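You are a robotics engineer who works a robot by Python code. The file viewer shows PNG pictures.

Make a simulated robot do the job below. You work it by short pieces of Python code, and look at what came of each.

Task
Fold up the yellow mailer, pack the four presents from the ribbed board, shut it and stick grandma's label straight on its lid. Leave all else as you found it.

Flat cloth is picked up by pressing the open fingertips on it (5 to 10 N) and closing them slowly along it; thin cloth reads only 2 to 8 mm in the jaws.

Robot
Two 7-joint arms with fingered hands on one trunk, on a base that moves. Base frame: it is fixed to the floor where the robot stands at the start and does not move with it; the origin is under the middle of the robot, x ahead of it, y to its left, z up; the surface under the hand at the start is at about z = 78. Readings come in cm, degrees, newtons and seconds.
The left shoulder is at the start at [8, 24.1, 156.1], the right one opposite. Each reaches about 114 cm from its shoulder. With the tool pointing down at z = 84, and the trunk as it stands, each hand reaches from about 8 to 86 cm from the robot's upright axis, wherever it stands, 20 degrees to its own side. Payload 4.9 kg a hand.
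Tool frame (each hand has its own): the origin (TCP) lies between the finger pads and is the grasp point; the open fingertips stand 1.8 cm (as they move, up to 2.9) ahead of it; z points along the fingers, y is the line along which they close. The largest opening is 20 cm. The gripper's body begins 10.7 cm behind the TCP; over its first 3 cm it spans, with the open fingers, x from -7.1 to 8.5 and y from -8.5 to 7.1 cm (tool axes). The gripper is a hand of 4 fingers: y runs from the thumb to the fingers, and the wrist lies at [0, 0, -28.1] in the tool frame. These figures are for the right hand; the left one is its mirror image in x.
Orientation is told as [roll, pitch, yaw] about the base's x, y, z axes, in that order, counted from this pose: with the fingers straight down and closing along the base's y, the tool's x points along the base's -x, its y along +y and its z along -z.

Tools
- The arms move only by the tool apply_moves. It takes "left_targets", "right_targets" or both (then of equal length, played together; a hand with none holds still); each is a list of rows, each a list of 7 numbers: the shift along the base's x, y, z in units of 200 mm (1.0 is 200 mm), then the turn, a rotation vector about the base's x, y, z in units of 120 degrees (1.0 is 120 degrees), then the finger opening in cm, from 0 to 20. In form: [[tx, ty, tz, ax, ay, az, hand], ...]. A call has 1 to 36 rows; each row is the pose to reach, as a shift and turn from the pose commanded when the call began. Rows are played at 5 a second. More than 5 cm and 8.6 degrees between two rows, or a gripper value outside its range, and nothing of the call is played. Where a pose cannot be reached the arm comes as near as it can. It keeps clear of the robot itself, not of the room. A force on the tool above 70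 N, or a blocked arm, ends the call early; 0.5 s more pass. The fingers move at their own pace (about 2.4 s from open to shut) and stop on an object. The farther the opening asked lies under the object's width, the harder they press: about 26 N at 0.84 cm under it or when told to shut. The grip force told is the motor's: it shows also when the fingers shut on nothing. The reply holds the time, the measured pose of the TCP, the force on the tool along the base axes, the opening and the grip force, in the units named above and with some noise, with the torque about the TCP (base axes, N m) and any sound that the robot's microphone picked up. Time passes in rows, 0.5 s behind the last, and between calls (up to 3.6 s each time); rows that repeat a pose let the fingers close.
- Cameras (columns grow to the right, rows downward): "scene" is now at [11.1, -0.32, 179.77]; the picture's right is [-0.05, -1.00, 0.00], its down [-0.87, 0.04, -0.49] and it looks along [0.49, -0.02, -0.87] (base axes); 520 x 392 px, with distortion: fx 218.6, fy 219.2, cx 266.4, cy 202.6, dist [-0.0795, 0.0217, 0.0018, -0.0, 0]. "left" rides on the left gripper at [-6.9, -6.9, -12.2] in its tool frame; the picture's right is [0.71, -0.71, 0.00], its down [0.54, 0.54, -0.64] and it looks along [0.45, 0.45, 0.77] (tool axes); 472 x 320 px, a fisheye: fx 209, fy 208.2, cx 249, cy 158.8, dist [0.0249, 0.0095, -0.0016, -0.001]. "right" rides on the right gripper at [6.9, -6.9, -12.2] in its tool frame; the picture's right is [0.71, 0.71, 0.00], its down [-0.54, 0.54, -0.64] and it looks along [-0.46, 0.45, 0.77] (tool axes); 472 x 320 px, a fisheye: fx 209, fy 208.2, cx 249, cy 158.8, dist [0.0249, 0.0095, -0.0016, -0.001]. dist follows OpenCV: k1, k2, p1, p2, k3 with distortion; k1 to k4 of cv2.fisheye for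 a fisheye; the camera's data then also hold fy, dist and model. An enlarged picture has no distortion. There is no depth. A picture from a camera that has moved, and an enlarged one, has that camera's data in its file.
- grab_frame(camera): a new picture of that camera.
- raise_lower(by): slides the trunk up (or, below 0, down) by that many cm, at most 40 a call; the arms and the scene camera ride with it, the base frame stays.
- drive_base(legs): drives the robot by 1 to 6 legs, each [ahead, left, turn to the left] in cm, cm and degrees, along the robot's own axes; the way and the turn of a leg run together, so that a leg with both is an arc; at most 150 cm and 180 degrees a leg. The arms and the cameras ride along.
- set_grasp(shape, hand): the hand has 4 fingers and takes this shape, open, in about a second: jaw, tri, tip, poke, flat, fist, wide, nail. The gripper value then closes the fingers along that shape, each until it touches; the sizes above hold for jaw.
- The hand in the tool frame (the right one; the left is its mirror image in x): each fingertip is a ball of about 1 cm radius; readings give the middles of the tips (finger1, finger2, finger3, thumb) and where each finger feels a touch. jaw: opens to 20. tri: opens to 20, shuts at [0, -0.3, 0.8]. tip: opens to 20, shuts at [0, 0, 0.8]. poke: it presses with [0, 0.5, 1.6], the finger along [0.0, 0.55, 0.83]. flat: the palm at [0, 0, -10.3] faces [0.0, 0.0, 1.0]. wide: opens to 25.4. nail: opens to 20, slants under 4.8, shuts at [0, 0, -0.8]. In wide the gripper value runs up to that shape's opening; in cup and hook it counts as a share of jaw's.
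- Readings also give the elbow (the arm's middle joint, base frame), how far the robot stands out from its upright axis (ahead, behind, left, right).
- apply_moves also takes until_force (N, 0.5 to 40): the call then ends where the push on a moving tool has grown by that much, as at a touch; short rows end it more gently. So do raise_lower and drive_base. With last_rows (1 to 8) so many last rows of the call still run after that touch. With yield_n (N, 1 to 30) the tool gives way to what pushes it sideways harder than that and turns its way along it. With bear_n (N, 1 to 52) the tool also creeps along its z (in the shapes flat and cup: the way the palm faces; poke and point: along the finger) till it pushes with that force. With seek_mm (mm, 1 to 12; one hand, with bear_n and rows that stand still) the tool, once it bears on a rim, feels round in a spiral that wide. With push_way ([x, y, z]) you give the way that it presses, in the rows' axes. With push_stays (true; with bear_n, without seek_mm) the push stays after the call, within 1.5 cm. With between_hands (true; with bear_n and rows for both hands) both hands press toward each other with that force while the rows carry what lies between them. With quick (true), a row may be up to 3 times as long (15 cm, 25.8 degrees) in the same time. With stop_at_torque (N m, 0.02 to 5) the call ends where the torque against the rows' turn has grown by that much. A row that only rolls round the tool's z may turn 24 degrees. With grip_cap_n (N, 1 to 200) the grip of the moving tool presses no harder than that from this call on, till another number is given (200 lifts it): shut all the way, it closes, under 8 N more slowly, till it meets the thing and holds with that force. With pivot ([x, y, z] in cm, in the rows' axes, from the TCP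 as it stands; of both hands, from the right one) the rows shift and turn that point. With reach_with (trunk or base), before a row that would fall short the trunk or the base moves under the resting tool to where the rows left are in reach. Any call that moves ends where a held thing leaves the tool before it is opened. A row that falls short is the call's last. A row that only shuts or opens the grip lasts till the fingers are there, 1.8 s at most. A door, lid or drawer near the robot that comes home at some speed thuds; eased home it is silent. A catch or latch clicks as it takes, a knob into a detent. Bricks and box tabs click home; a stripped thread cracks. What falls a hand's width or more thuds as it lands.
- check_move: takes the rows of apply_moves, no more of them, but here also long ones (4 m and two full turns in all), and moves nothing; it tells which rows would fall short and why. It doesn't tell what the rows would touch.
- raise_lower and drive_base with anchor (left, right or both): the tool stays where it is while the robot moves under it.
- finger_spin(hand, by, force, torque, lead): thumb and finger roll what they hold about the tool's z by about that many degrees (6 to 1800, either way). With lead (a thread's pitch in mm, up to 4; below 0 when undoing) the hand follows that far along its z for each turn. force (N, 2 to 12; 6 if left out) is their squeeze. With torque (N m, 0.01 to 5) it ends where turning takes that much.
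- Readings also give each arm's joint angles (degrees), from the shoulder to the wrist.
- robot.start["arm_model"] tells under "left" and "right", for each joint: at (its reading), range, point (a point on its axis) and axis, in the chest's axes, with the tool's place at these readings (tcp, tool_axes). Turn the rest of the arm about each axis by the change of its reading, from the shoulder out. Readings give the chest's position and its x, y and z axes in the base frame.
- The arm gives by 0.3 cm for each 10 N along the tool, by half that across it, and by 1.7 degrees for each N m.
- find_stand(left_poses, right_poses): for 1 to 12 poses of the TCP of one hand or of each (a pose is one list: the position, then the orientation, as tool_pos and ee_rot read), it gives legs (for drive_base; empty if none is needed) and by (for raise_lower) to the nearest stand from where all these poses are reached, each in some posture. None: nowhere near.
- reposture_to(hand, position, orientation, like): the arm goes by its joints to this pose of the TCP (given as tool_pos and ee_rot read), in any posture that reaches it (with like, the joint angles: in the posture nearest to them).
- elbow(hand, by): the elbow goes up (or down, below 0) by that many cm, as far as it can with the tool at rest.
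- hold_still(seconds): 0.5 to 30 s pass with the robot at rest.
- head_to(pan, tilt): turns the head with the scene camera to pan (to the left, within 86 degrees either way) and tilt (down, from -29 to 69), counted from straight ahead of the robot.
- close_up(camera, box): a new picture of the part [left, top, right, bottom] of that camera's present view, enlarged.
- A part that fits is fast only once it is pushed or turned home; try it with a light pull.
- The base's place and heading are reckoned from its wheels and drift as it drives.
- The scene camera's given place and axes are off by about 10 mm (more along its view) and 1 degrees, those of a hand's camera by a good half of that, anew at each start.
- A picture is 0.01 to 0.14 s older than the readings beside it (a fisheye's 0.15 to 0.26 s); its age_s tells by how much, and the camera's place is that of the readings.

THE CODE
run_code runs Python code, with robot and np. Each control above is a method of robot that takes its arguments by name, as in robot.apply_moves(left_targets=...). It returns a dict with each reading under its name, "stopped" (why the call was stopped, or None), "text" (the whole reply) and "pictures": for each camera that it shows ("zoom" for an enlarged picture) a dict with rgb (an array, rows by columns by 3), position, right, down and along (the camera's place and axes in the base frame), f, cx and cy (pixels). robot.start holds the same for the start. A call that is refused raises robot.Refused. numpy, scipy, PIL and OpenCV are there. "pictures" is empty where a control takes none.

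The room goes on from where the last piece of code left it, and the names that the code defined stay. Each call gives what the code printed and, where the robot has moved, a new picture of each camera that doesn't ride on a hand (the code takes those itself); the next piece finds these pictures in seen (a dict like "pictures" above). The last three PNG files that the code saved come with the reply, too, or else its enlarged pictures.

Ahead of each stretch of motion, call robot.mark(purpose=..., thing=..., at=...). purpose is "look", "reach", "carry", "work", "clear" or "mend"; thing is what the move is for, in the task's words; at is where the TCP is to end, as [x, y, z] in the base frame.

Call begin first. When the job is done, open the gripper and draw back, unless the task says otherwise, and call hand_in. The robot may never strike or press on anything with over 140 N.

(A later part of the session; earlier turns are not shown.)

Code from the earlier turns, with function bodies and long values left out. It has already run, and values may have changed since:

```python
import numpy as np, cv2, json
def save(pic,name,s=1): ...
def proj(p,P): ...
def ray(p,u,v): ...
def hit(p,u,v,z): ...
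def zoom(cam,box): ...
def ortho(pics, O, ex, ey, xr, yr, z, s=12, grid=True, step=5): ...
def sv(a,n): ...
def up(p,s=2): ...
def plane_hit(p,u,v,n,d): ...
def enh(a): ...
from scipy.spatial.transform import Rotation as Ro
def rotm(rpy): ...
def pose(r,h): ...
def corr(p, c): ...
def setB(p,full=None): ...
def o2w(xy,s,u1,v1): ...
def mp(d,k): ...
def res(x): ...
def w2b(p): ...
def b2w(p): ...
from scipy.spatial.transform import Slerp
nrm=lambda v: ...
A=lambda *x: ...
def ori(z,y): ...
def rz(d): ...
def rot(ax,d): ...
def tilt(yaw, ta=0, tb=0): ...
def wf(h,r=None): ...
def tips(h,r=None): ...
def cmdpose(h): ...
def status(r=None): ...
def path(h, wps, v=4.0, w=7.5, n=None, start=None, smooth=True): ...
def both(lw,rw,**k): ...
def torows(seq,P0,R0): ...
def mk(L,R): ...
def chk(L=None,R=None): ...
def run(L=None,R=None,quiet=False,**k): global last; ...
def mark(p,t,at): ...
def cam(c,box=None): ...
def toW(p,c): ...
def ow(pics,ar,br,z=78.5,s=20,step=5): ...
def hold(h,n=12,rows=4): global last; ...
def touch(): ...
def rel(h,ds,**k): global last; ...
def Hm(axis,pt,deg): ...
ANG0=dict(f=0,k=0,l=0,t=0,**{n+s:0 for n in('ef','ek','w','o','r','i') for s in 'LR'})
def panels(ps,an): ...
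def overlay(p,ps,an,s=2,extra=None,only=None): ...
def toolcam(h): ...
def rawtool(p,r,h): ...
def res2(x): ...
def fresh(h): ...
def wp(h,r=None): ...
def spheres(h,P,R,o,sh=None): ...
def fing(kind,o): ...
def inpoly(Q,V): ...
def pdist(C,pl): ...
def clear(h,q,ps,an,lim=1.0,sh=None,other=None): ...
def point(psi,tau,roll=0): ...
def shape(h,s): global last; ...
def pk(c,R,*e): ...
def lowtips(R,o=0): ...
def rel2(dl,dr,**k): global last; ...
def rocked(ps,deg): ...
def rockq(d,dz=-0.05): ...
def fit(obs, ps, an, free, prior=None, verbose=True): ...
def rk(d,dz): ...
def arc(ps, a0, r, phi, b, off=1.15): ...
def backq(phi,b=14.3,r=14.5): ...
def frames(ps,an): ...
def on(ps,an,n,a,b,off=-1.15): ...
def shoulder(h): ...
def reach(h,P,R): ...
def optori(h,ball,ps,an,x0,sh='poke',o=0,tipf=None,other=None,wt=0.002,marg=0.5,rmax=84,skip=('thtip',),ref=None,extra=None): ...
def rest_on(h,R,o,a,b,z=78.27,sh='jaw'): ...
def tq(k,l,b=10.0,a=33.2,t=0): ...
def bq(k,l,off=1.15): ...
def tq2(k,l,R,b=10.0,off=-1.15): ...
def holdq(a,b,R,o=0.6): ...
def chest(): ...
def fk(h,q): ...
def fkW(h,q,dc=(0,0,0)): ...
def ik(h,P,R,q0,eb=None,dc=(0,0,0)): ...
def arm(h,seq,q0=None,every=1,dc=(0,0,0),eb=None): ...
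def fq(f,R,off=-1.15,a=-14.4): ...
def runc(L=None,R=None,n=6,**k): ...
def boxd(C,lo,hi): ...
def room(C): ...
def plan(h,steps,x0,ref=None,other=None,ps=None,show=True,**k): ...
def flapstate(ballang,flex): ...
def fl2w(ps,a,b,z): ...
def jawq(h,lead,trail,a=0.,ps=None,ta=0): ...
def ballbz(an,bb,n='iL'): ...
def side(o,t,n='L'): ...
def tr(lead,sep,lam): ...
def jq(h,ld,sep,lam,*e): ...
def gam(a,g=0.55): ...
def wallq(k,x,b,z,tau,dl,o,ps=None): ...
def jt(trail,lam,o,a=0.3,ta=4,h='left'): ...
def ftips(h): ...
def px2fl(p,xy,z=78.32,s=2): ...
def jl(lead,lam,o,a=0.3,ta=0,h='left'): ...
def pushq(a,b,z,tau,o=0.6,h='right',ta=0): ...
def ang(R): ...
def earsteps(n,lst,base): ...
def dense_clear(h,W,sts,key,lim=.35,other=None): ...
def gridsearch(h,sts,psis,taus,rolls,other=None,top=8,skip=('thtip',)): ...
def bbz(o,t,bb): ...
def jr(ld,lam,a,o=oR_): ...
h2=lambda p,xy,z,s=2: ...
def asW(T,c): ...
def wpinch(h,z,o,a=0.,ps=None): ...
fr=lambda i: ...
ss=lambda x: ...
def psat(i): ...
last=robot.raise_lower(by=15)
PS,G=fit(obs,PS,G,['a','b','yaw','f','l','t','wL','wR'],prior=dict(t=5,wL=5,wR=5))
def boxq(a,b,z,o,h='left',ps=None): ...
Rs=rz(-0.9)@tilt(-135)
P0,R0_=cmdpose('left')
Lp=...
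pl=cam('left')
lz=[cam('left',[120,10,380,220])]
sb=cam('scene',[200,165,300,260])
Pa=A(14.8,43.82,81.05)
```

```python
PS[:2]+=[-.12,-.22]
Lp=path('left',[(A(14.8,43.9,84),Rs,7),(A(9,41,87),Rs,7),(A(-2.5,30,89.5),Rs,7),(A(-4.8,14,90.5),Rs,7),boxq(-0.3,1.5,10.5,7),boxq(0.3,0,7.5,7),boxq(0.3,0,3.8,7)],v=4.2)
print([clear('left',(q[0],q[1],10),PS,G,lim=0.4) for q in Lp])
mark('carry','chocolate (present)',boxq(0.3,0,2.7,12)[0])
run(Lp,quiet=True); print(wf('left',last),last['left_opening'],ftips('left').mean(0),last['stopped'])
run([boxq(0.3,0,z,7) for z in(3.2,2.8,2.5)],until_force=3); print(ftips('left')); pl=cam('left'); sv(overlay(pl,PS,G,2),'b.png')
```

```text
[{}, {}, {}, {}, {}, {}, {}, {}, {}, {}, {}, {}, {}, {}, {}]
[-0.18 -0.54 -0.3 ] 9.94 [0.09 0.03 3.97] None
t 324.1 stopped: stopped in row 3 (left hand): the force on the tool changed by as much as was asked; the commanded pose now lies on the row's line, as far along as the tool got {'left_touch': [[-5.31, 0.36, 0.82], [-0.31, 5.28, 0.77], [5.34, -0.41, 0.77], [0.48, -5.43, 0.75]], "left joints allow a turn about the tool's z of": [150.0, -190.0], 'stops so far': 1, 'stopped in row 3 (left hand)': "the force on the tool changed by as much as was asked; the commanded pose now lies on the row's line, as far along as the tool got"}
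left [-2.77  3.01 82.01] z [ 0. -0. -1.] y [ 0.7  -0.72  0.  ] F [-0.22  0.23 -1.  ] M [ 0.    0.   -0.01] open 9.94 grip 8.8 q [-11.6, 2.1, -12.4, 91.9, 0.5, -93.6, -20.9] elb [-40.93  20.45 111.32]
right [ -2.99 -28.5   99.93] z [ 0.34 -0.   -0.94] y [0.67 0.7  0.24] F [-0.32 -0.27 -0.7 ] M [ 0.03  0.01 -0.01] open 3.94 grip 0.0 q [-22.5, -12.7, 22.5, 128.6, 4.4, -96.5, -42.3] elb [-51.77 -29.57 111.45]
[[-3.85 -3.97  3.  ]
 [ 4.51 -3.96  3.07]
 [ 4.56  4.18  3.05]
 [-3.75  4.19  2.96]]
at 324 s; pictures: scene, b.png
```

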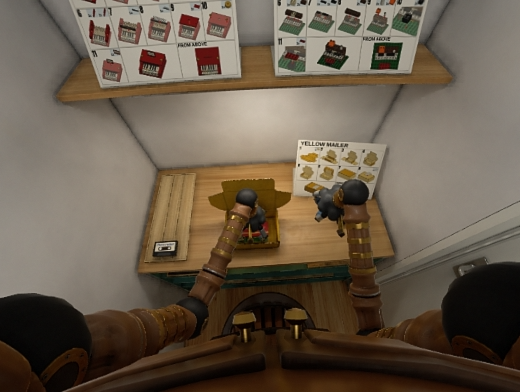

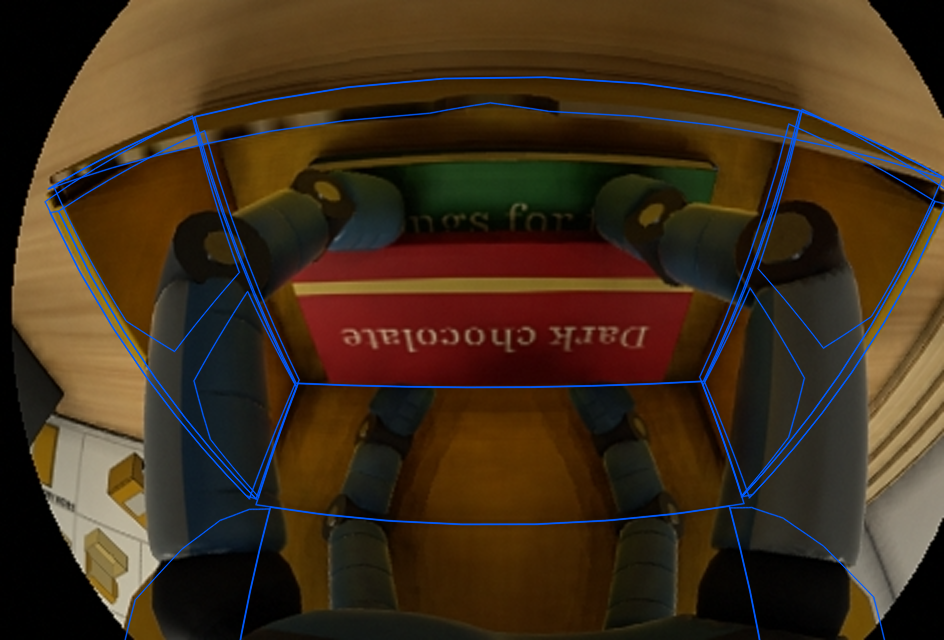

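```python
P0,R0_=cmdpose('left')
mark('clear','chocolate (present)',boxq(0,0,10,0)[0])
run([(P0,R0_,12.3),(P0,R0_,12.3),(P0+A(0,0,.4),R0_,12.3),boxq(0.2,0,5,12.3),boxq(0,0.2,8,12.3)],quiet=True); print(wf('left',last),last.get('heard'),last['left_opening'])
Lp=path('left',[boxq(-0.6,2.5,10.5,12.3),(A(-6.0,15,90.3),tilt(-135),12.3),(A(-8,31,89),Rs,12.3),(A(-9.0,41.5,87),Rs,12.3),(A(-9.1,43.9,84.8),Rs,12.3)],v=4.5)
print([clear('left',q,PS,G,lim=0.8) for q in Lp])
mark('reach','cassette (present)',A(-9.1,43.9,81.5))
run(Lp); pl=cam('left'); lz=[cam('left',[120,10,380,220])]
sv(ow([pl]+lz,(-20,5),(32,59),z=81.3,s=20),'a.png'); sb=cam('scene',[200,165,300,260]); sv(overlay(sb,PS,G,2),'b.png'); print(tips('left'))
```

```text
[-0.19 -0.98  0.  ] None 12.21
[{}, {}, {}, {}, {}, {}, {}, {}, {}, {}]
t 329.0 stopped: None {"left joints allow a turn about the tool's z of": [100.0, -240.0], 'stops so far': 1}
left [-9.37 43.9  84.65] z [-0.01 -0.   -1.  ] y [ 0.69 -0.72 -0.  ] F [ 0.36 -0.27  0.9 ] M [ 0.02 -0.01  0.  ] open 12.21 grip 0.0 q [11.0, -4.1, 18.7, 102.0, 1.3, -98.4, -75.0] elb [-45.5   23.85 111.18]
right [ -3.02 -28.25 100.08] z [ 0.34 -0.   -0.94] y [0.67 0.7  0.24] F [-0.49  0.32  0.  ] M [ 0.   -0.01 -0.01] open 3.94 grip 0.0 q [-22.5, -12.7, 22.5, 128.5, 4.4, -96.5, -42.3] elb [-51.81 -29.58 111.43]
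[[-14.48  38.94  83.97]
 [ -4.27  38.86  83.96]
 [ -4.19  48.84  83.96]
 [-14.27  49.09  83.98]]
at 329 s; pictures: scene, a.png, b.png
```

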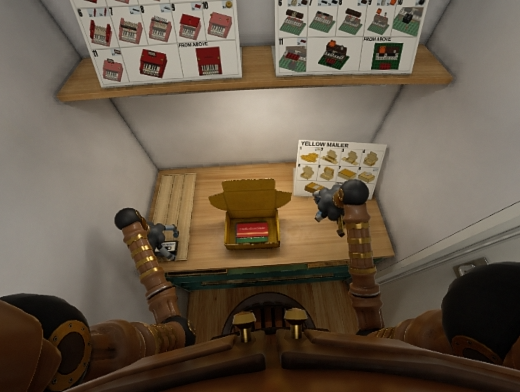

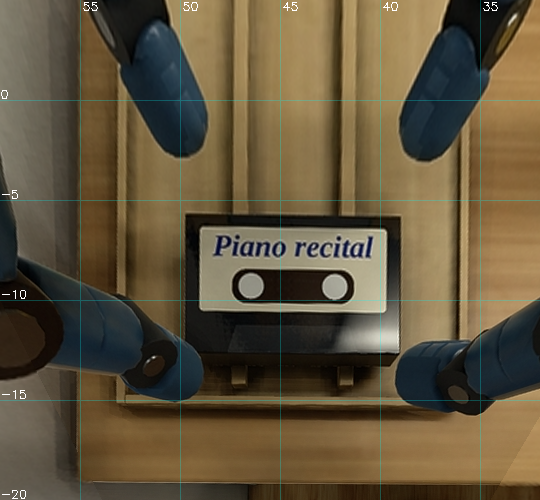

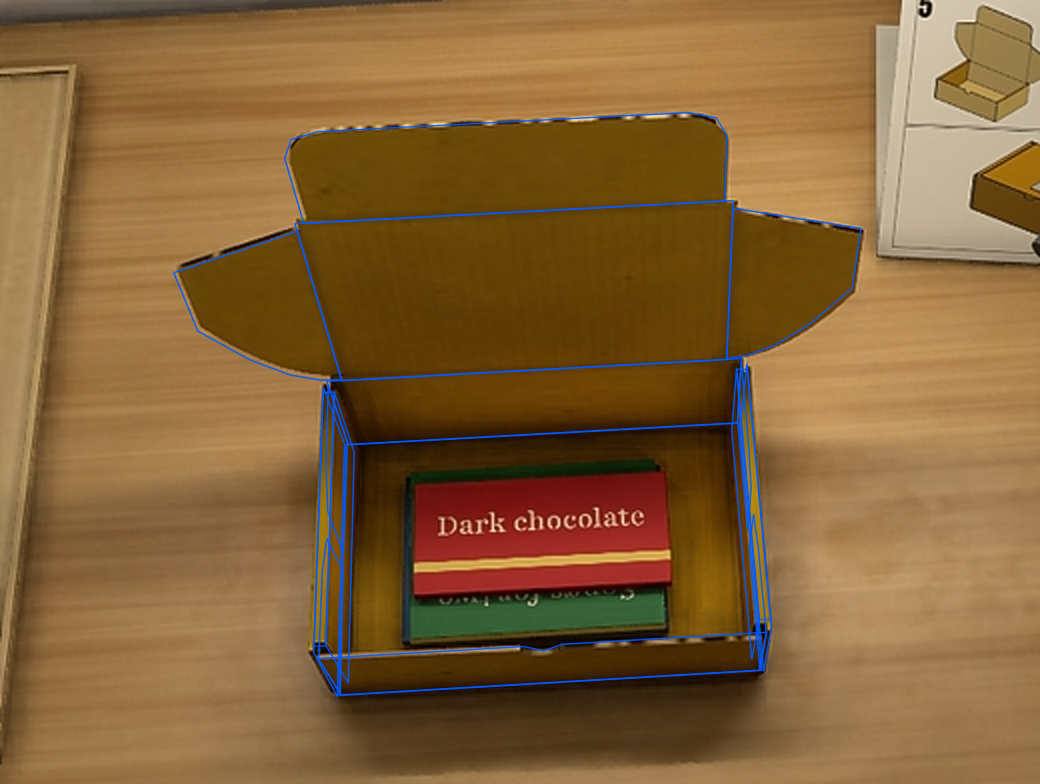

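```python
Pa=A(-9.15,44.2,81.5)
run([(Pa+A(0,0,1.5),Rs,12.3),(Pa+A(0,0,.3),Rs,12.3),(Pa,Rs,12.3),(Pa,Rs,7),(Pa,Rs,7)],grip_cap_n=10,quiet=True)
print(tips('left'),last['left_opening'],last['left_grasp_force'],last.get('left_touch'))
if 9<last['left_opening']<11 and last['left_grasp_force']>6:
    Lp=path('left',[(Pa+A(0,0,3),Rs,7),(A(-8.7,40,87.5),Rs,7),(A(-7.5,30,90),Rs,7),(A(-5.5,14,91),Rs,7),boxq(-0.3,1.5,11,7),boxq(0.3,0,8,7),boxq(0.3,0,4.8,7)],v=4.2)
    mark('carry','cassette (present)',boxq(0.3,0,3.6,12)[0])
    run(Lp,quiet=True); print(wf('left',last),last['left_opening'],ftips('left').mean(0),last['stopped'])
    run([boxq(0.3,0,z,7) for z in(4.2,3.8,3.4)],until_force=3); print(ftips('left'))
pl=cam('left'); sv(overlay(pl,PS,G,2),'b.png')
```

```text
[[-13.3   40.09  80.56]
 [ -4.78  39.95  80.6 ]
 [ -4.56  47.84  80.45]
 [-12.97  48.02  80.54]] 9.89 9.7 [[-5.24, 0.38, 0.69], [-0.34, 5.28, 0.81], [5.42, -0.37, 0.75], [0.53, -5.28, 0.81]]
[-0.31  0.41 -0.5 ] 9.88 [0.28 0.08 5.13] None
t 337.1 stopped: stopped in row 3 (left hand): the force on the tool changed by as much as was asked; the commanded pose now lies on the row's line, as far along as the tool got {'left_touch': [[-5.27, 0.39, 0.78], [-0.39, 5.22, 0.76], [5.37, -0.39, 0.78], [0.52, -5.38, 0.83]], "left joints allow a turn about the tool's z of": [150.0, -190.0], 'stops so far': 1, 'stopped in row 3 (left hand)': "the force on the tool changed by as much as was asked; the commanded pose now lies on the row's line, as far along as the tool got"}
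left [-2.73  3.05 82.84] z [-0.  0. -1.] y [ 0.7  -0.72 -0.  ] F [ 0.09  0.49 -0.2 ] M [ 0.03 -0.01 -0.01] open 9.88 grip 9.7 q [-11.9, 2.2, -12.1, 92.8, 0.4, -94.9, -20.9] elb [-40.67  20.37 111.51]
right [ -2.99 -28.5   99.97] z [ 0.34 -0.   -0.94] y [0.67 0.7  0.24] F [ 0.5   1.02 -0.2 ] M [-0.01  0.03  0.  ] open 3.94 grip 0.0 q [-22.5, -12.7, 22.5, 128.6, 4.4, -96.5, -42.3] elb [-51.54 -29.66 111.71]
[[-3.89 -3.92  3.7 ]
 [ 4.57 -3.92  3.8 ]
 [ 4.59  4.24  3.71]
 [-3.85  4.27  3.68]]
at 337 s; pictures: scene, b.png
```

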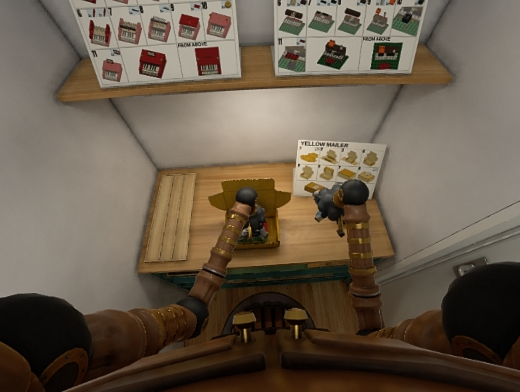

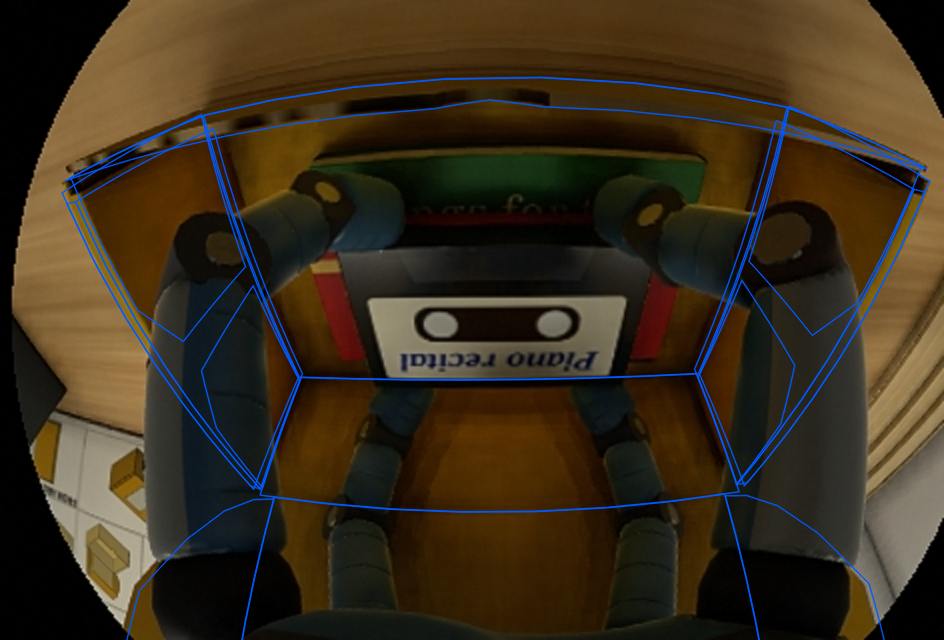

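```python
def sheetd(C):  # instruction sheet, taken as upright block (safe side) with slight lean
    return np.linalg.norm(np.stack([np.maximum(15.5+0.2*(C[:,2]-78)-C[:,0],0),np.maximum(C[:,1]+20,0),np.maximum(C[:,2]-112,0)],1),axis=1)
def env(h,q):
    C,r,nm=spheres(h,*q[:3]); d=np.minimum(room(C),sheetd(C))-r; return round(float(d.min()),1),nm[d.argmin()]
def wingq(h,w,o,r=5.0,hc=8.0,tau=78,dl=0,az=0,gap=0.,ps=None,g=None):
    ps=PS if ps is None else ps; s=1 if h=='left' else -1; n='wL' if s>0 else 'wR'
    g={**(g or G)}; g[n]=w; g['l']=g['l']+dl
    R=rz(ps[3]+s*az)@tilt(-135 if s>0 else -45,0,-s*tau)
    M=frames(ps,g)[n]; c=(M@A(16+hc,s*(11.3+r),0,1))[:3]; nn=-M[:3,2]
    fw=rz(ps[3]+s*az)@A(-1,0,0); half=(1+o/2)/2**.5
    P=c+nn*1.0-fw*half-0.85*R[:,2]
    pl=panels(ps,g)[n]; P=P+nn*4
    for i in range(60):
        C,rr,nm=spheres(h,P,R,o); d=(pdist(C,pl)-rr+0.05-gap).min()
        if d<0.01: break
        P=P-nn*min(d,.5)
    return (P,R,o),g
WS=[(0,2,0,5.6,1.0),(15,2,3,5.4,0),(35,3,7,5.2,0),(55,4.5,7,5.0,0),(75,6,4,4.8,0),(92,7,0,4.8,0),(108,7,-2,4.9,0),(124,7,-4,5.2,0),(140,7,-5,5.5,0)]
for h in('left','right'):
    seq=[]
    for w,o,dl,r,gap in WS:
        q,g=wingq(h,w,o,r=r,dl=dl,gap=gap); seq.append(q)
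        print(w,((q[0]-PS[:3])@rz(PS[3])).round(1),clear(h,q,PS,g,lim=0.6),env(h,q))
    arm(h,seq,every=4,eb=(24 if h=='left' else -26))
```

```text
0 [14.2 17.7 15.8] {} (4.7, 'wrist')
15 [10.4 17.8 16.2] {'wL:f1m': -0.1, 'wL:f1d': -0.1, 'wL:thd': 0.6} (4.6, 'wrist')
35 [ 7.7 17.  16.1] {'wL:f1m': 0.1, 'wL:f1d': -0.1, 'wL:f1tip': -0.2, 'wL:thd': 0.2, 'wL:thtip': 0.2} (5.3, 'wrist')
55 [ 7.  16.1 16. ] {'wL:f1d': 0.1, 'wL:f1tip': -0.1, 'wL:thtip': 0.5} (6.3, 'wrist')
75 [ 7.  14.8 16.2] {'wL:f1d': 0.4, 'wL:f1tip': -0.1} (7.5, 'wrist')
92 [ 7.3 13.6 16.5] {'l:f2tip': 0.4, 'wL:f1d': 0.5, 'wL:f1tip': -0.1, 'wL:f2tip': 0.4} (8.8, 'wrist')
108 [ 6.8 13.7 16.8] {'l:f2d': 0.5, 'l:f2tip': -0.1, 'wL:f2d': 0.5, 'wL:f2tip': -0.1} (8.7, 'wrist')
124 [ 5.8 13.2 17.1] {'l:f2d': 0.3, 'l:f2tip': 0.1, 'wL:f2d': 0.3, 'wL:f2tip': -0.1} (9.2, 'wrist')
140 [ 5.6 11.1 17.3] {'l:f2m': 0.0, 'l:f2d': -0.1, 'l:f2tip': 0.5, 'l:f3d': -0.6, 'l:f3tip': -0.5, 'wL:f2m': 0.0, 'wL:f2d': -0.7, 'wL:f2tip': -0.9, 'wL:f3d': -0.6, 'wL:f3tip': -0.9} (11.2, 'wrist')
   left 0 [   1   46   90   36  -10 -118  -95] [-14  27 125] 
   left 4 [  -3   20   44   59   52 -119  -70] [-28  24 115] 
   left 8 [  -1   13   30   67   65 -114  -63] [-33  24 113] 
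0 [ 14.2 -17.7  15.8] {} (1.3, 'body')
15 [ 10.4 -17.8  16.2] {'wR:f1m': -0.1, 'wR:f1d': -0.1, 'wR:thd': 0.6} (5.2, 'body')
35 [  7.7 -17.   16.1] {'wR:f1m': 0.1, 'wR:f1d': -0.1, 'wR:f1tip': -0.1, 'wR:thd': 0.2, 'wR:thtip': 0.2} (7.4, 'body')
55 [  7.  -16.1  16. ] {'wR:f1d': 0.1, 'wR:f1tip': -0.1, 'wR:thtip': 0.5} (7.5, 'body')
75 [  7.  -14.8  16.2] {'wR:f1d': 0.4, 'wR:f1tip': -0.2} (7.7, 'f3m')
92 [  7.3 -13.6  16.5] {'l:f2tip': 0.4, 'wR:f1d': 0.5, 'wR:f1tip': -0.2, 'wR:f2tip': 0.4} (7.5, 'f3m')
108 [  6.8 -13.7  16.8] {'l:f2d': 0.5, 'l:f2tip': -0.1, 'wR:f2d': 0.5, 'wR:f2tip': -0.1} (8.0, 'f3m')
124 [  5.8 -13.2  17.1] {'l:f2d': 0.3, 'l:f2tip': 0.1, 'wR:f2d': 0.3, 'wR:f2tip': -0.2} (8.7, 'wrist')
140 [  5.6 -11.1  17.3] {'l:f2m': 0.0, 'l:f2d': -0.1, 'l:f2tip': 0.5, 'l:f3d': -0.6, 'l:f3tip': -0.5, 'wR:f2m': 0.0, 'wR:f2d': -0.7, 'wR:f2tip': -0.9, 'wR:f3d': -0.6, 'wR:f3tip': -0.9} (9.2, 'wrist')
   right 0 [  -8   29   48   47   45 -111  -73] [-23 -26 118] 
   right 4 [ -10   13   32   67   66 -107  -62] [-34 -26 113] 
   right 8 [ -10    8   25   73   72 -101  -58] [-37 -26 112]
at 337 s; pictures: none, as the robot has not moved
```

```python
from scipy.optimize import minimize
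def wq(h,fwd,out,o,tau=72,az=10,hc=8.2,ps=None):
    ps=PS if ps is None else ps; s=1 if h=='left' else -1
    R=rz(ps[3]+s*az)@tilt(-135 if s>0 else -45,0,-s*tau)
    c=on(ps,G,'l',16+hc,s*(11.3+out),fwd); fw=rz(ps[3]+s*az)@A(-1,0,0)
    return (c-fw*(1+o/2)/2**.5-0.85*R[:,2],R,o)
KS=dict(l=.28,t=.26,wL=.11,wR=.11)
def sim(hs,seqs,keys,g0,ps=None,sub=4,pans=None,rest=None,show=True,shr=0.05):
    ps=PS if ps is None else ps; g={**ANG0,**g0}; rest=dict(rest or {k:g[k] for k in keys}); pans=pans or keys; out=[]
    for i in range(len(seqs[0])):
        for f in (np.arange(sub)+1)/sub:
            Cs=[];rs=[];nms=[]
            for h,seq in zip(hs,seqs):
                a_,b_=seq[max(i-1,0)],seq[i]; R=Slerp([0,1],Ro.from_matrix([a_[1],b_[1]]))(f).as_matrix()
                C,r,nm=spheres(h,a_[0]+(b_[0]-a_[0])*f,R,a_[2]+(b_[2]-a_[2])*f); Cs.append(C); rs.append(r-shr); nms+=nm
            C=np.vstack(Cs); r=np.concatenate(rs); pn=panels(ps,g); near=np.min([pdist(C,pn[n])-r for n in pans],0)<2.0
            C_,r_=C[near],r[near]; x0=np.array([g[k] for k in keys],float)
            def E(x):
                gg={**g,**dict(zip(keys,x))}; e=0
                for k,v in zip(keys,x):
                    d=abs(v-rest[k]); e+=KS[k]*(d*d/90 if d<45 else d-22.5)
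                if len(C_):
                    pn=panels(ps,gg); e+=sum(40*(np.maximum(r_-pdist(C_,pn[n]),0)**2).sum() for n in pans)
                return e
            x=minimize(E,x0,method='L-BFGS-B',bounds=[(v-6,v+6) for v in x0],options=dict(maxiter=25)).x
            for k,v in zip(keys,x): g[k]=v; rest[k]=np.clip(rest[k],v-45,v+45)
        pn=panels(ps,g); ct=[n+':'+nms[int((pdist(C,pn[n])-r).argmin())] for n in pans if (pdist(C,pn[n])-r).min()<.03]
        out.append(dict(g))
        if show: print(i,{k:int(round(g[k])) for k in keys},ct,[{k:v for k,v in clear(h,seq[i],ps,g,lim=.5).items() if k.split(':')[0] not in pans} for h,seq in zip(hs,seqs)])
    return out,rest
WP=[(-3.2,5.3,2),(-1.0,5.4,2),(1.2,5.3,2.5),(3.1,4.5,4),(4.6,3.0,6),(5.1,1.2,7),(5.0,-.8,7.2),(4.5,-2.5,7.2),(4.0,-3.8,7.2)]
seq=[wq('left',*w) for w in WP]
gs,rest=sim(['left'],[seq],['l','wL'],G,sub=6); print(rest); arm('left',seq,every=2,eb=26)
```

```text
0 {'l': -2, 'wL': 4} ['wL:f1m'] [{}]
1 {'l': 3, 'wL': 11} ['wL:f1m'] [{}]
2 {'l': 8, 'wL': 18} ['wL:f1m'] [{}]
3 {'l': 11, 'wL': 30} ['wL:thd'] [{}]
4 {'l': 18, 'wL': 44} ['wL:thtip'] [{}]
5 {'l': 27, 'wL': 60} ['l:f1tip', 'wL:thtip'] [{}]
6 {'l': 29, 'wL': 96} ['l:f1m', 'wL:thtip'] [{'t:f1m': 0.2}]
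7 {'l': 31, 'wL': 107} ['l:thtip', 'wL:thd'] [{'t:f1m': 0.5}]
8 {'l': 27, 'wL': 136} ['l:f1m', 'wL:thd'] [{'t:f1p': -0.1, 't:f1m': -0.7}]
{'l': np.float64(-2.0), 'wL': np.float64(91.21092887490855)}
   left 0 [   5   21   32   60   56 -108  -64] [-27  26 116] 
   left 2 [   8   14   25   69   62 -108  -61] [-32  26 114] 
   left 4 [  15    9   14   75   67 -105  -57] [-36  26 113] 
   left 6 [  25    7   -3   77   71 -100  -55] [-38  26 112] 
   left 8 [ 29   6 -12  78  73 -95 -53] [-38  26 112]
at 337 s; pictures: none, as the robot has not moved
```

```python
def wq2(h,w,dl,r,hc,o,tau,az,off=1.7,ps=None):
    ps=PS if ps is None else ps; s=1 if h=='left' else -1; n='wL' if s>0 else 'wR'
    R=rz(ps[3]+s*az)@tilt(-135 if s>0 else -45,0,-s*tau)
    c=on(ps,{**G,n:w,'l':G['l']+dl},n,16+hc,s*(11.3+r),-off)
    return (c-0.85*R[:,2],R,o)
def wplan(h,tau=65,hc=7.2,r=5.6,fin=142,ps=None,o=0.6):
    return [wq2(h,w,dl,rr,hc,o,tau,az,off,ps) for w,dl,rr,az,off in [(0,0,r+.3,0,3.8),(10,3,r+.3,0,2.4),(25,8,r+.2,0,2.0),(42,13,r,3,1.8),(60,10,r,8,1.8),(78,4,r,14,1.8),(96,-2,r,21,1.8),(113,-8,r,28,1.8),(128,-12,r,35,1.8),(fin,-16,r,42,1.8)]]
for tau in (65,):
    seq=wplan('left',tau); gs,rest=sim(['left'],[seq],['l','wL'],G,sub=6); print(rest); arm('left',seq,every=3,eb=26)
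    print([env('left',q) for q in seq]); print([round(float(pdist(panels(PS,g)['wL'][1:4],panels(PS,g)['rL']).min()),2) for g in gs])
```

```text
0 {'l': -2, 'wL': 4} [] [{}]
1 {'l': 3, 'wL': 14} ['wL:f1m'] [{}]
2 {'l': 9, 'wL': 26} ['wL:f1d'] [{}]
3 {'l': 15, 'wL': 39} ['wL:f1d'] [{}]
4 {'l': 20, 'wL': 49} ['wL:f1tip'] [{}]
5 {'l': 30, 'wL': 51} ['wL:f1tip'] [{}]
6 {'l': 43, 'wL': 49} ['wL:thd'] [{}]
7 {'l': 53, 'wL': 39} ['l:thd', 'wL:thm'] [{}]
8 {'l': 61, 'wL': 17} ['wL:thm'] [{}]
9 {'l': 60, 'wL': 8} ['l:thm'] [{}]
{'l': np.float64(16.164559198538065), 'wL': np.float64(8.44137152630256)}
   left 0 [   4   26   33   57   42 -113  -71] [-24  26 117] 
   left 3 [  12   11   19   75   57 -112  -62] [-35  26 113] 
   left 6 [ 155    7 -135   93   70  -88  -46] [-47  26 111] 
   left 9 [ 166   17 -159  104   67  -57  -30] [-55  26 112] 
[(6.5, 'wrist'), (6.1, 'wrist'), (6.2, 'wrist'), (6.9, 'wrist'), (8.1, 'wrist'), (10.0, 'wrist'), (12.7, 'wrist'), (14.0, 'body'), (15.3, 'body'), (16.5, 'body')]
[0.76, 0.58, 0.4, 0.27, 0.15, 0.04, 0.23, 0.25, 0.22, 0.36]
at 337 s; pictures: none, as the robot has not moved
```

```python
def sim(hs,seqs,keys,g0,ps=None,sub=4,pans=None,rest=None,show=True,shr=0.05,lim=None):
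    ps=PS if ps is None else ps; g={**ANG0,**g0}; rest=dict(rest or {k:g[k] for k in keys}); pans=pans or keys; out=[]; lim=lim or {}
    for i in range(len(seqs[0])):
        for f in (np.arange(sub)+1)/sub:
            Cs=[];rs=[];nms=[]
            for h,seq in zip(hs,seqs):
                a_,b_=seq[max(i-1,0)],seq[i]; R=Slerp([0,1],Ro.from_matrix([a_[1],b_[1]]))(f).as_matrix()
                C,r,nm=spheres(h,a_[0]+(b_[0]-a_[0])*f,R,a_[2]+(b_[2]-a_[2])*f); Cs.append(C); rs.append(r-shr); nms+=nm
            C=np.vstack(Cs); r=np.concatenate(rs); pn=panels(ps,g); near=np.min([pdist(C,pn[n])-r for n in pans],0)<2.0
            C_,r_=C[near],r[near]; x0=np.array([g[k] for k in keys],float)
            def E(x):
                gg={**g,**dict(zip(keys,x))}; e=0
                for k,v in zip(keys,x):
                    d=abs(v-rest[k]); e+=KS[k]*(d*d/90 if d<45 else d-22.5)
                if len(C_):
                    pn=panels(ps,gg); e+=sum(40*(np.maximum(r_-pdist(C_,pn[n]),0)**2).sum() for n in pans)
                return e
            x=minimize(E,x0,method='L-BFGS-B',bounds=[(max(v-6,lim.get(k,(-999,999))[0]),min(v+6,lim.get(k,(-999,999))[1])) for k,v in zip(keys,x0)],options=dict(maxiter=25)).x
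            for k,v in zip(keys,x): g[k]=v; rest[k]=np.clip(rest[k],v-45,v+45)
        pn=panels(ps,g); ct=[n+':'+nms[int((pdist(C,pn[n])-r).argmin())] for n in pans if (pdist(C,pn[n])-r).min()<.03]
        loc=''
        for c_ in ct:
            n=c_.split(':')[0]; j=int((pdist(C,pn[n])-r).argmin()); loc+=str((np.linalg.inv(frames(ps,g)[n])@np.r_[C[j],1])[:2].round(1))
        out.append(dict(g))
        if show: print(i,{k:int(round(g[k])) for k in keys},ct,loc,[{k:v for k,v in clear(h,seq[i],ps,g,lim=.5).items() if k.split(':')[0] not in pans} for h,seq in zip(hs,seqs)])
    return out,rest
def wplan(h,tau=65,hc=7.2,r=5.4,fin=140,ps=None,o=0.6):
    return [wq2(h,w,dl,rr,hc,o,tau,az,off,ps) for w,dl,rr,az,off in [(0,0,r+.4,4,4.0),(10,2,r+.4,4,2.4),(26,4,r+.3,5,2.0),(44,4,r+.2,7,1.8),(62,4,r+.1,10,1.8),(80,2,r,14,1.8),(97,-2,r-.3,20,1.8),(113,-7,r-.6,26,1.8),(127,-11,r-.8,32,1.8),(fin,-15,r-.9,38,1.8)]]
seq=wplan('left')
for lm in (3,9):
    gs,rest=sim(['left'],[seq],['l','wL'],G,sub=6,lim=dict(l=(-90,lm))); print(rest)
arm('left',seq,every=3,eb=26)
for a in(1.5,2.0,2.4): print(a,clear('right',wpinch('right',5.3,1.9,a),PS,G,lim=1.5), clear('right',wpinch('right',5.3,6,a),PS,G,lim=.8))
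```

```text
0 {'l': -2, 'wL': 4} []  [{}]
1 {'l': 3, 'wL': 15} ['wL:f1m'] [26.5 18.4] [{}]
2 {'l': 3, 'wL': 31} ['wL:f1d'] [26.  18.3] [{}]
3 {'l': 3, 'wL': 47} ['wL:f1d'] [26.  18.6] [{}]
4 {'l': 3, 'wL': 62} ['wL:f1tip'] [24.1 17.2] [{}]
5 {'l': 3, 'wL': 78} ['wL:f1tip'] [24.3 17. ] [{}]
6 {'l': -4, 'wL': 94} ['wL:f1tip'] [24.  17.3] [{}]
7 {'l': -9, 'wL': 108} ['wL:f1tip'] [23.9 17.3] [{}]
8 {'l': -14, 'wL': 120} ['wL:f1tip'] [23.8 17.2] [{}]
9 {'l': -19, 'wL': 130} ['wL:f1tip'] [23.7 17.4] [{}]
{'l': np.float64(-2.0), 'wL': np.float64(84.90800557222491)}
0 {'l': -2, 'wL': 4} []  [{}]
1 {'l': 4, 'wL': 14} ['wL:f1m'] [26.5 18.4] [{}]
2 {'l': 8, 'wL': 25} ['wL:f1m'] [26.8 18.5] [{}]
3 {'l': 9, 'wL': 41} ['wL:f1d'] [26.4 17.9] [{}]
4 {'l': 9, 'wL': 57} ['wL:f1d'] [26.6 17.9] [{}]
5 {'l': 3, 'wL': 78} ['wL:f1tip'] [24.3 17. ] [{}]
6 {'l': -4, 'wL': 94} ['wL:f1tip'] [24.  17.3] [{}]
7 {'l': -9, 'wL': 108} ['wL:f1tip'] [23.9 17.3] [{}]
8 {'l': -14, 'wL': 120} ['wL:f1tip'] [23.8 17.2] [{}]
9 {'l': -19, 'wL': 130} ['wL:f1tip'] [23.7 17.4] [{}]
{'l': np.float64(-2.0), 'wL': np.float64(84.90798849801158)}
   left 0 [   5   22   30   60   48 -110  -66] [-26  26 116] 
   left 3 [  14    9   16   77   60 -108  -58] [-36  26 113] 
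   left 6 [ 149    6 -129   92   70  -89  -46] [-46  26 111] 
   left 9 [ 164   14 -155  101   69  -64  -33] [-53  26 112] 
1.5 {'l:f2m': 1.4, 'l:body': 1.1, 'efR:f1d': 0.9, 'efR:f1tip': 0.7, 'efR:thd': 0.6, 'efR:thtip': 0.5, 'ekR:f1d': 1.1, 'ekR:f1tip': 0.5, 'ekR:f2d': 0.8, 'ekR:f2tip': 0.4, 'ekR:f3d': 0.6, 'ekR:f3tip': 0.2, 'ekR:thd': 0.9, 'ekR:thtip': 0.3, 'wR:body': 1.2, 'oR:f1d': 1.1, 'oR:f1tip': 0.7, 'oR:f2d': 1.1, 'oR:f2tip': 0.7, 'oR:f3m': 1.4, 'oR:f3d': 0.3, 'oR:f3tip': -0.1, 'oR:thm': 1.4, 'oR:thd': 0.3, 'oR:thtip': -0.1, 'rR:f1d': 1.3, 'rR:f2d': 1.3, 'rR:f3m': 1.4, 'rR:f3d': 1.1, 'rR:thm': 1.4, 'rR:thd': 1.1, 'iR:f1d': 0.4, 'iR:f1tip': 0.0, 'iR:f2d': 0.4, 'iR:f2tip': 0.0, 'iR:f3d': 0.9, 'iR:f3tip': 0.5, 'iR:thd': 0.9, 'iR:thtip': 0.5} {'l:f2p': 0.6, 'l:f2m': 0.3}
2.0 {'l:f2p': 1.1, 'l:f2m': 0.9, 'l:body': 0.6, 'efR:f1d': 1.1, 'efR:f1tip': 1.0, 'efR:thd': 0.9, 'efR:thtip': 0.8, 'ekR:f1d': 0.9, 'ekR:f1tip': 0.4, 'ekR:f2d': 0.8, 'ekR:f2tip': 0.4, 'ekR:f3d': 0.6, 'ekR:f3tip': 0.2, 'ekR:thd': 0.7, 'ekR:thtip': 0.2, 'wR:body': 0.7, 'wR:f3p': 1.2, 'wR:f3m': 1.1, 'oR:f1d': 1.1, 'oR:f1tip': 0.7, 'oR:f2d': 1.1, 'oR:f2tip': 0.7, 'oR:f3m': 1.4, 'oR:f3d': 0.3, 'oR:f3tip': -0.1, 'oR:thm': 1.4, 'oR:thd': 0.3, 'oR:thtip': -0.1, 'rR:f1d': 1.3, 'rR:f2d': 1.3, 'rR:f3m': 1.4, 'rR:f3d': 1.1, 'rR:thm': 1.4, 'rR:thd': 1.1, 'iR:f1d': 0.4, 'iR:f1tip': 0.0, 'iR:f2d': 0.4, 'iR:f2tip': 0.0, 'iR:f3d': 0.9, 'iR:f3tip': 0.5, 'iR:thd': 0.9, 'iR:thtip': 0.5} {'l:f2p': 0.1, 'l:f2m': -0.2, 'l:body': 0.6, 'wR:f3p': 0.4, 'wR:f3m': 0.5, 'wR:body': 0.7}
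2.4 {'l:f2p': 0.7, 'l:f2m': 0.5, 'l:body': 0.2, 'efR:f1d': 1.3, 'efR:f1tip': 1.2, 'efR:thd': 1.1, 'efR:thtip': 1.1, 'ekR:f1d': 0.8, 'ekR:f1tip': 0.4, 'ekR:f2d': 0.8, 'ekR:f2tip': 0.4, 'ekR:f3d': 0.6, 'ekR:f3tip': 0.2, 'ekR:thd': 0.6, 'ekR:thtip': 0.2, 'wR:body': 0.3, 'wR:f3p': 0.8, 'wR:f3m': 0.7, 'oR:f1d': 1.1, 'oR:f1tip': 0.7, 'oR:f2d': 1.1, 'oR:f2tip': 0.7, 'oR:f3m': 1.4, 'oR:f3d': 0.3, 'oR:f3tip': -0.1, 'oR:thm': 1.4, 'oR:thd': 0.3, 'oR:thtip': -0.1, 'rR:f1d': 1.3, 'rR:f2d': 1.3, 'rR:f3m': 1.4, 'rR:f3d': 1.1, 'rR:thm': 1.4, 'rR:thd': 1.1, 'iR:f1d': 0.4, 'iR:f1tip': 0.0, 'iR:f2d': 0.4, 'iR:f2tip': 0.0, 'iR:f3d': 0.9, 'iR:f3tip': 0.5, 'iR:thd': 0.9, 'iR:thtip': 0.5} {'k:f2m': 0.6, 'l:f2p': -0.3, 'l:f2m': -0.6, 'l:body': 0.2, 'wR:f3p': 0.0, 'wR:f3m': 0.3, 'wR:body': 0.3}
at 337 s; pictures: none, as the robot has not moved
```

```python
def wplan(h,tau=65,hc=7.2,r=5.4,fin=146,ps=None,o=0.6):
    return [wq2(h,w,dl,rr,hc,o,tau,az,off,ps) for w,dl,rr,az,off in [(0,0,r+.4,4,4.0),(10,2,r+.4,4,2.4),(26,4,r+.3,5,2.0),(44,4,r+.2,7,1.8),(62,4,r+.1,10,1.8),(80,2,r,14,1.8),(97,-2,r-.3,19,1.8),(114,-8,r-.7,24,1.8),(130,-14,r-1.0,29,1.8),(fin,-19,r-1.1,34,1.8)]]
WL=wplan('left'); gs,rest=sim(['left'],[WL],['l','wL'],G,sub=6,lim=dict(l=(-90,5)),show=False); print(gs[-1]['l'],gs[-1]['wL'],rest)
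P0,R0_=cmdpose('left')
rel0=[(P0,R0_,12.3),(P0,R0_,12.3),(P0+A(0,0,.4),R0_,12.3),boxq(0.2,0,6,12.3)]
Lp=path('left',[boxq(-0.3,1.5,9.5,10),(A(-4,13,91.5),tilt(-135,0,-18),6),(A(-1,23,93),tilt(-135,3,-38),2.5),(A(6,25.5,94),tilt(-135,4,-52),0.6),(A(9.8,23.5,94),rz(4)@tilt(-135,0,-60),0.6),WL[0]],v=4,start=rel0[-1])
Lall=rel0+Lp; N=len(Lall)
qh=wpinch('right',9.8,5,1.6); qd=wpinch('right',5.3,5,2.0)
Rp=path('right',[(A(-3.5,-16,94),tilt(-45,8),5),qh,qd],v=3)
Rall=[(*cmdpose('right'),4.)]*(N-len(Rp)-2)+Rp+[(qd[0],qd[1],2.5),(qd[0],qd[1],0)]
for i in range(N): print(i,Lall[i][0].round(1),clear('left',Lall[i],PS,G,lim=.7,other=Rall[i]),env('left',Lall[i]),Rall[i][0].round(1),{k:v for k,v in clear('right',Rall[i],PS,G,lim=.4).items()} if i<N-2 else '')
arm('left',Lall[3:],every=2,eb=26); print(chk(Lall,Rall)['text'][:300])
```

```text
-24.497743242377496 133.6065865245046 {'l': np.float64(-2.0), 'wL': np.float64(88.60658652450459)}
0 [-2.7  2.9 82.8] {'l:f2m': 0.3, 'l:f3m': 0.3} (20.1, 'f2m') [ -3.1 -28.7 100.1] {}
1 [-2.7  2.9 82.8] {'l:f2m': 0.3, 'l:f3m': 0.3} (20.1, 'f2m') [ -3.1 -28.7 100.1] {}
2 [-2.7  2.9 83.2] {'l:f2m': 0.3, 'l:f3m': 0.4} (20.1, 'f2m') [ -3.1 -28.7 100.1] {}
3 [-2.8  2.7 85.1] {'l:f2m': 0.6, 'l:f3m': 0.6} (20.4, 'f2m') [ -3.3 -26.1  99.1] {}
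4 [-3.2  3.8 88.1] {} (22.2, 'f2m') [ -3.4 -23.6  98. ] {}
5 [-3.6  6.1 89.7] {} (24.5, 'thm') [ -3.5 -21.1  96.9] {}
6 [-3.9  9.7 90.8] {} (21.7, 'thm') [ -3.5 -18.7  95.6] {}
7 [-4.  13.4 91.6] {} (19.0, 'thm') [ -3.5 -16.4  94.3] {}
8 [-3.4 17.3 92.2] {} (15.8, 'thm') [ -3.2 -13.9  92.9] {}
9 [-2.3 20.9 92.6] {} (13.2, 'thm') [ -2.5 -11.2  91.4] {}
10 [-0.6 23.3 93.1] {} (11.4, 'wrist') [-1.8 -9.5 89.6] {}
11 [ 2.8 24.9 93.7] {} (7.3, 'wrist') [-1.4 -9.3 87.3] {}
12 [ 6.5 25.5 94. ] {} (4.7, 'wrist') [-1.2 -9.3 84.4] {'l:f2p': 0.3, 'l:f2m': 0.0}
13 [ 9.6 23.8 94. ] {} (4.6, 'wrist') [-1.2 -9.3 84.4] 
14 [10.1 20.4 93.5] {'wL:f1m': 0.0} (6.6, 'wrist') [-1.2 -9.3 84.4] 
   left 0 [ 47  11 -81  95  11 -97 -11] [-37  26 112] 
   left 2 [  72    7  -96  105   12 -102  -19] [-41  26 112] 
   left 4 [ 124    6 -127  109   24 -102  -35] [-45  26 111] 
   left 6 [ 109    4  -94  103   37 -106  -50] [-43  26 111] 
   left 8 [  16    9   12   87   43 -111  -61] [-36  26 113] 
   left 10 [   5   22   32   66   42 -112  -66] [-26  26 116] 
   left 11 [   5   22   30   60   48 -110  -66] [-26  26 116] 
every row is in reach
left fingertips at the last pose, as now bent (base frame): [[83.2, 13.0, 96.7], [90.9, 9.8, 96.7], [92.3, 12.9, 89.3], [84.6, 16.2, 89.3]]
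right fingertips at the last pose, as now bent (base frame): [[64.0, -5.0, 83.5], [67.7, -6.9, 83.5], [65.8, -10.6, 83.5], [62.0, -8.8, 83
at 337 s; pictures: scene
```

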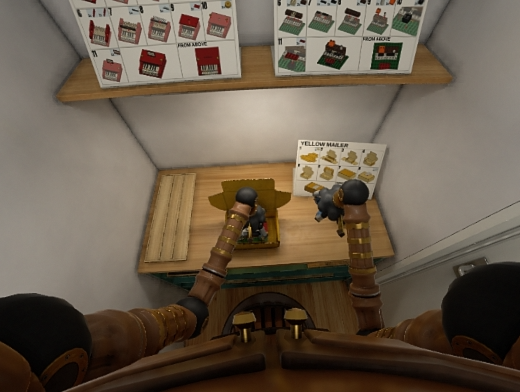

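```python
Lall=Lall[:-1]
mark('reach','yellow mailer (left wing)',Lall[-1][0])
ok=runc(Lall+[Lall[-1]]*2,Rall+[Rall[-1]],n=16)
print(ftips('right'))
sb=cam('scene',[190,160,310,260]); sv(overlay(sb,PS,G,2),'a.png'); pl=cam('left'); pr=cam('right'); sv(np.vstack([overlay(pl,PS,G,2),overlay(pr,PS,G,2)]),'b.png')
```

```text
t 343.0 stopped: None {'left_mean force': [0.09, -0.1, -0.07], 'right_mean force': [-0.03, -0.05, 0.04], 'right_touch': [[1.03, -0.27, 0.11], [-0.34, 0.89, 0.23], [-0.99, 0.29, 0.28], [0.44, -1.27, 0.41]], "left joints allow a turn about the tool's z of": [110.0, -240.0], "right joints allow a turn about the tool's z of": [190.0, -140.0], 'stops so far': 1}
left [ 9.74 23.8  93.77] z [ 0.06 -0.86 -0.51] y [ 0.73 -0.31  0.61] F [-0.81 -0.17  0.2 ] M [-0.02  0.01 -0.04] open 0.61 grip 0.1 q [14.6, 19.5, 16.6, 67.6, 49.9, -109.3, -62.3] elb [-28.09  28.26 115.18]
right [-1.17 -8.69 84.18] z [ 0. -0. -1.] y [ 0.72  0.7  -0.  ] F [-0.52  1.53 -0.9 ] M [0.   0.   0.01] open 3.18 grip 19.1 q [-30.1, 3.2, 9.2, 93.8, -0.7, -96.7, -24.2] elb [-40.48 -22.77 111.53]
[[  1.09 -10.4    5.7 ]
 [  2.82 -10.42   5.66]
 [  2.96 -12.86   5.65]
 [  0.9  -12.79   5.53]]
at 343 s; pictures: scene, a.png, b.png
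```

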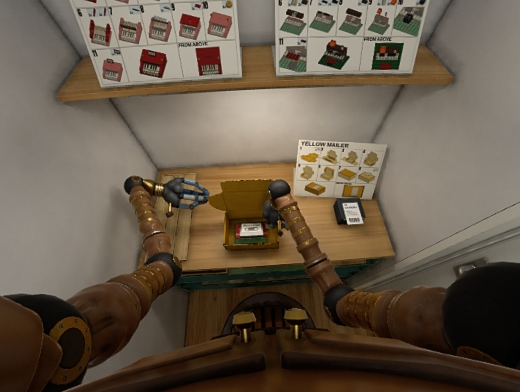

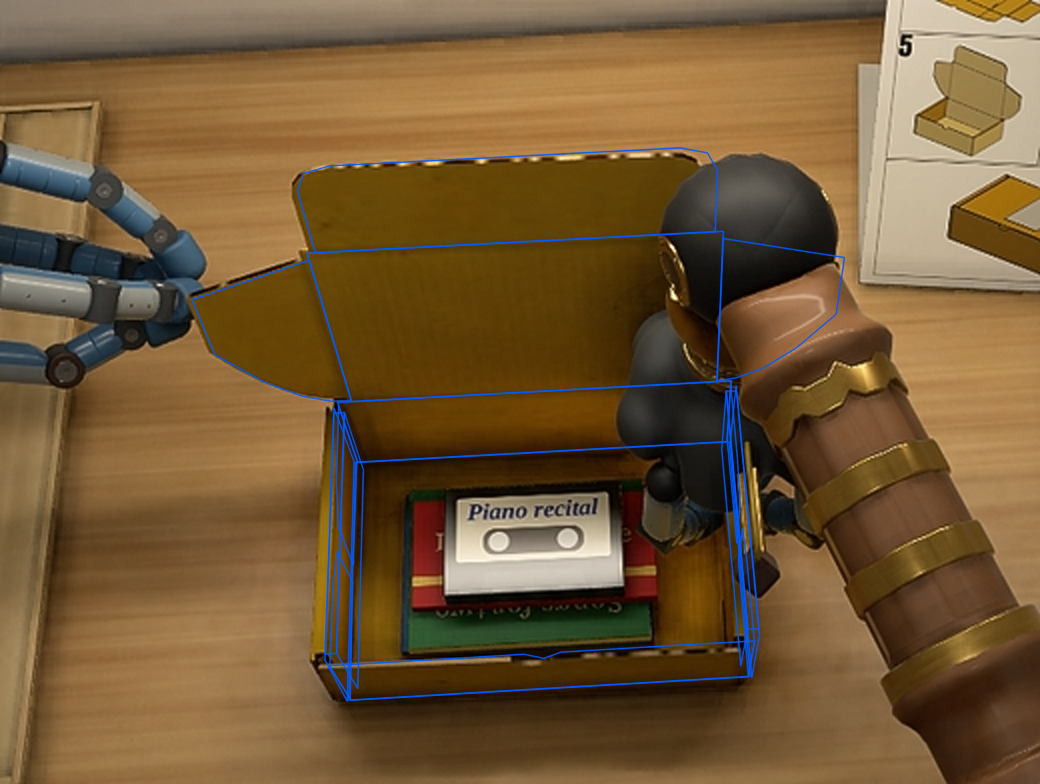

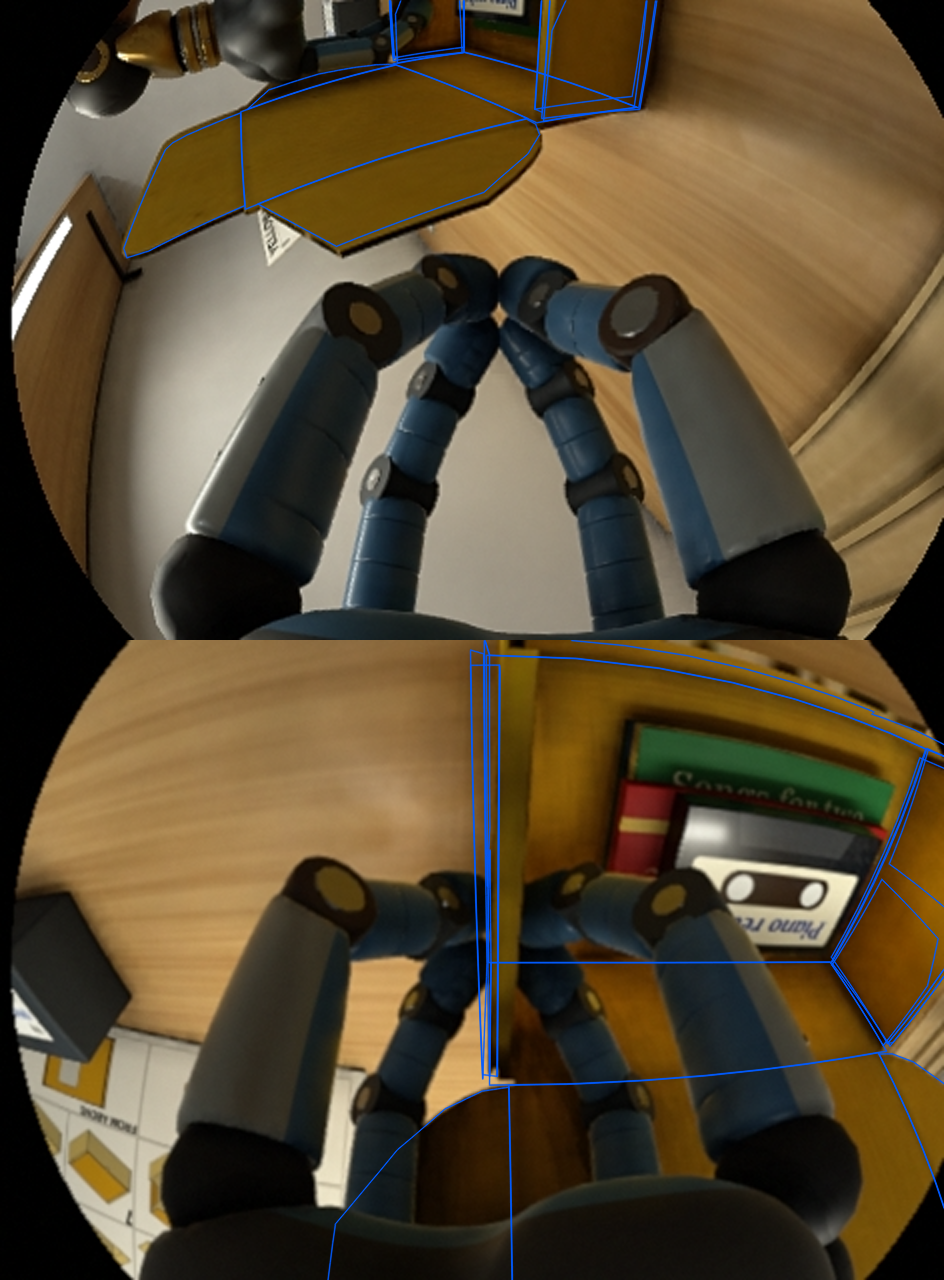

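```python
PS[1]+=0.42; PS[0]-=0.05
WL=wplan('left',fin=148)
Lp=path('left',[(q[0],q[1],q[2]) for q in WL],v=1.7)
print(len(Lp),[clear('left',q,PS,{**G,'wL':140,'l':-22},lim=0,other=(*wp('right'),2)) for q in Lp[-1:]])
mark('work','yellow mailer (left wing)',Lp[-1][0])
runc(Lp,None,n=20)
sb=cam('scene',[190,160,310,260]); pl=cam('left'); pr=cam('right'); g_={**G,'wL':134,'l':-24}
sv(overlay(sb,PS,g_,2,only=['l','t','wL','wR','floor','f']),'a.png'); sv(np.vstack([overlay(pl,PS,g_,2,only=['l','t','wL']),up(pr,2)]),'b.png')
```

```text
13 [{'wL:f2tip': -0.1}]
t 346.1 stopped: None {'left_touch': [[-0.92, 0.54, 1.71], None, None, None], 'right_touch': [[0.97, -0.27, 0.38], [-0.52, 0.87, 0.24], [-1.19, 0.1, 0.4], [0.42, -1.11, 0.24]], "left joints allow a turn about the tool's z of": [130.0, -210.0], 'stops so far': 1}
left [ 4.   12.52 94.77] z [ 0.49 -0.76 -0.42] y [0.76 0.14 0.64] F [-0.74  2.2   0.6 ] M [-0.03 -0.01  0.  ] open 0.61 grip 0.1 q [5.7, -10.0, 10.4, 99.1, 66.2, -73.6, -37.9] elb [-49.93  22.79 111.47]
right [-1.31 -8.83 84.17] z [-0. -0. -1.] y [ 0.72  0.7  -0.  ] F [ 1.18 -2.65  0.6 ] M [-0.09 -0.01 -0.15] open 3.21 grip 25.9 q [-30.1, 3.3, 9.3, 93.6, -0.8, -96.7, -24.1] elb [-40.71 -23.06 111.44]
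at 346 s; pictures: scene, a.png, b.png
```

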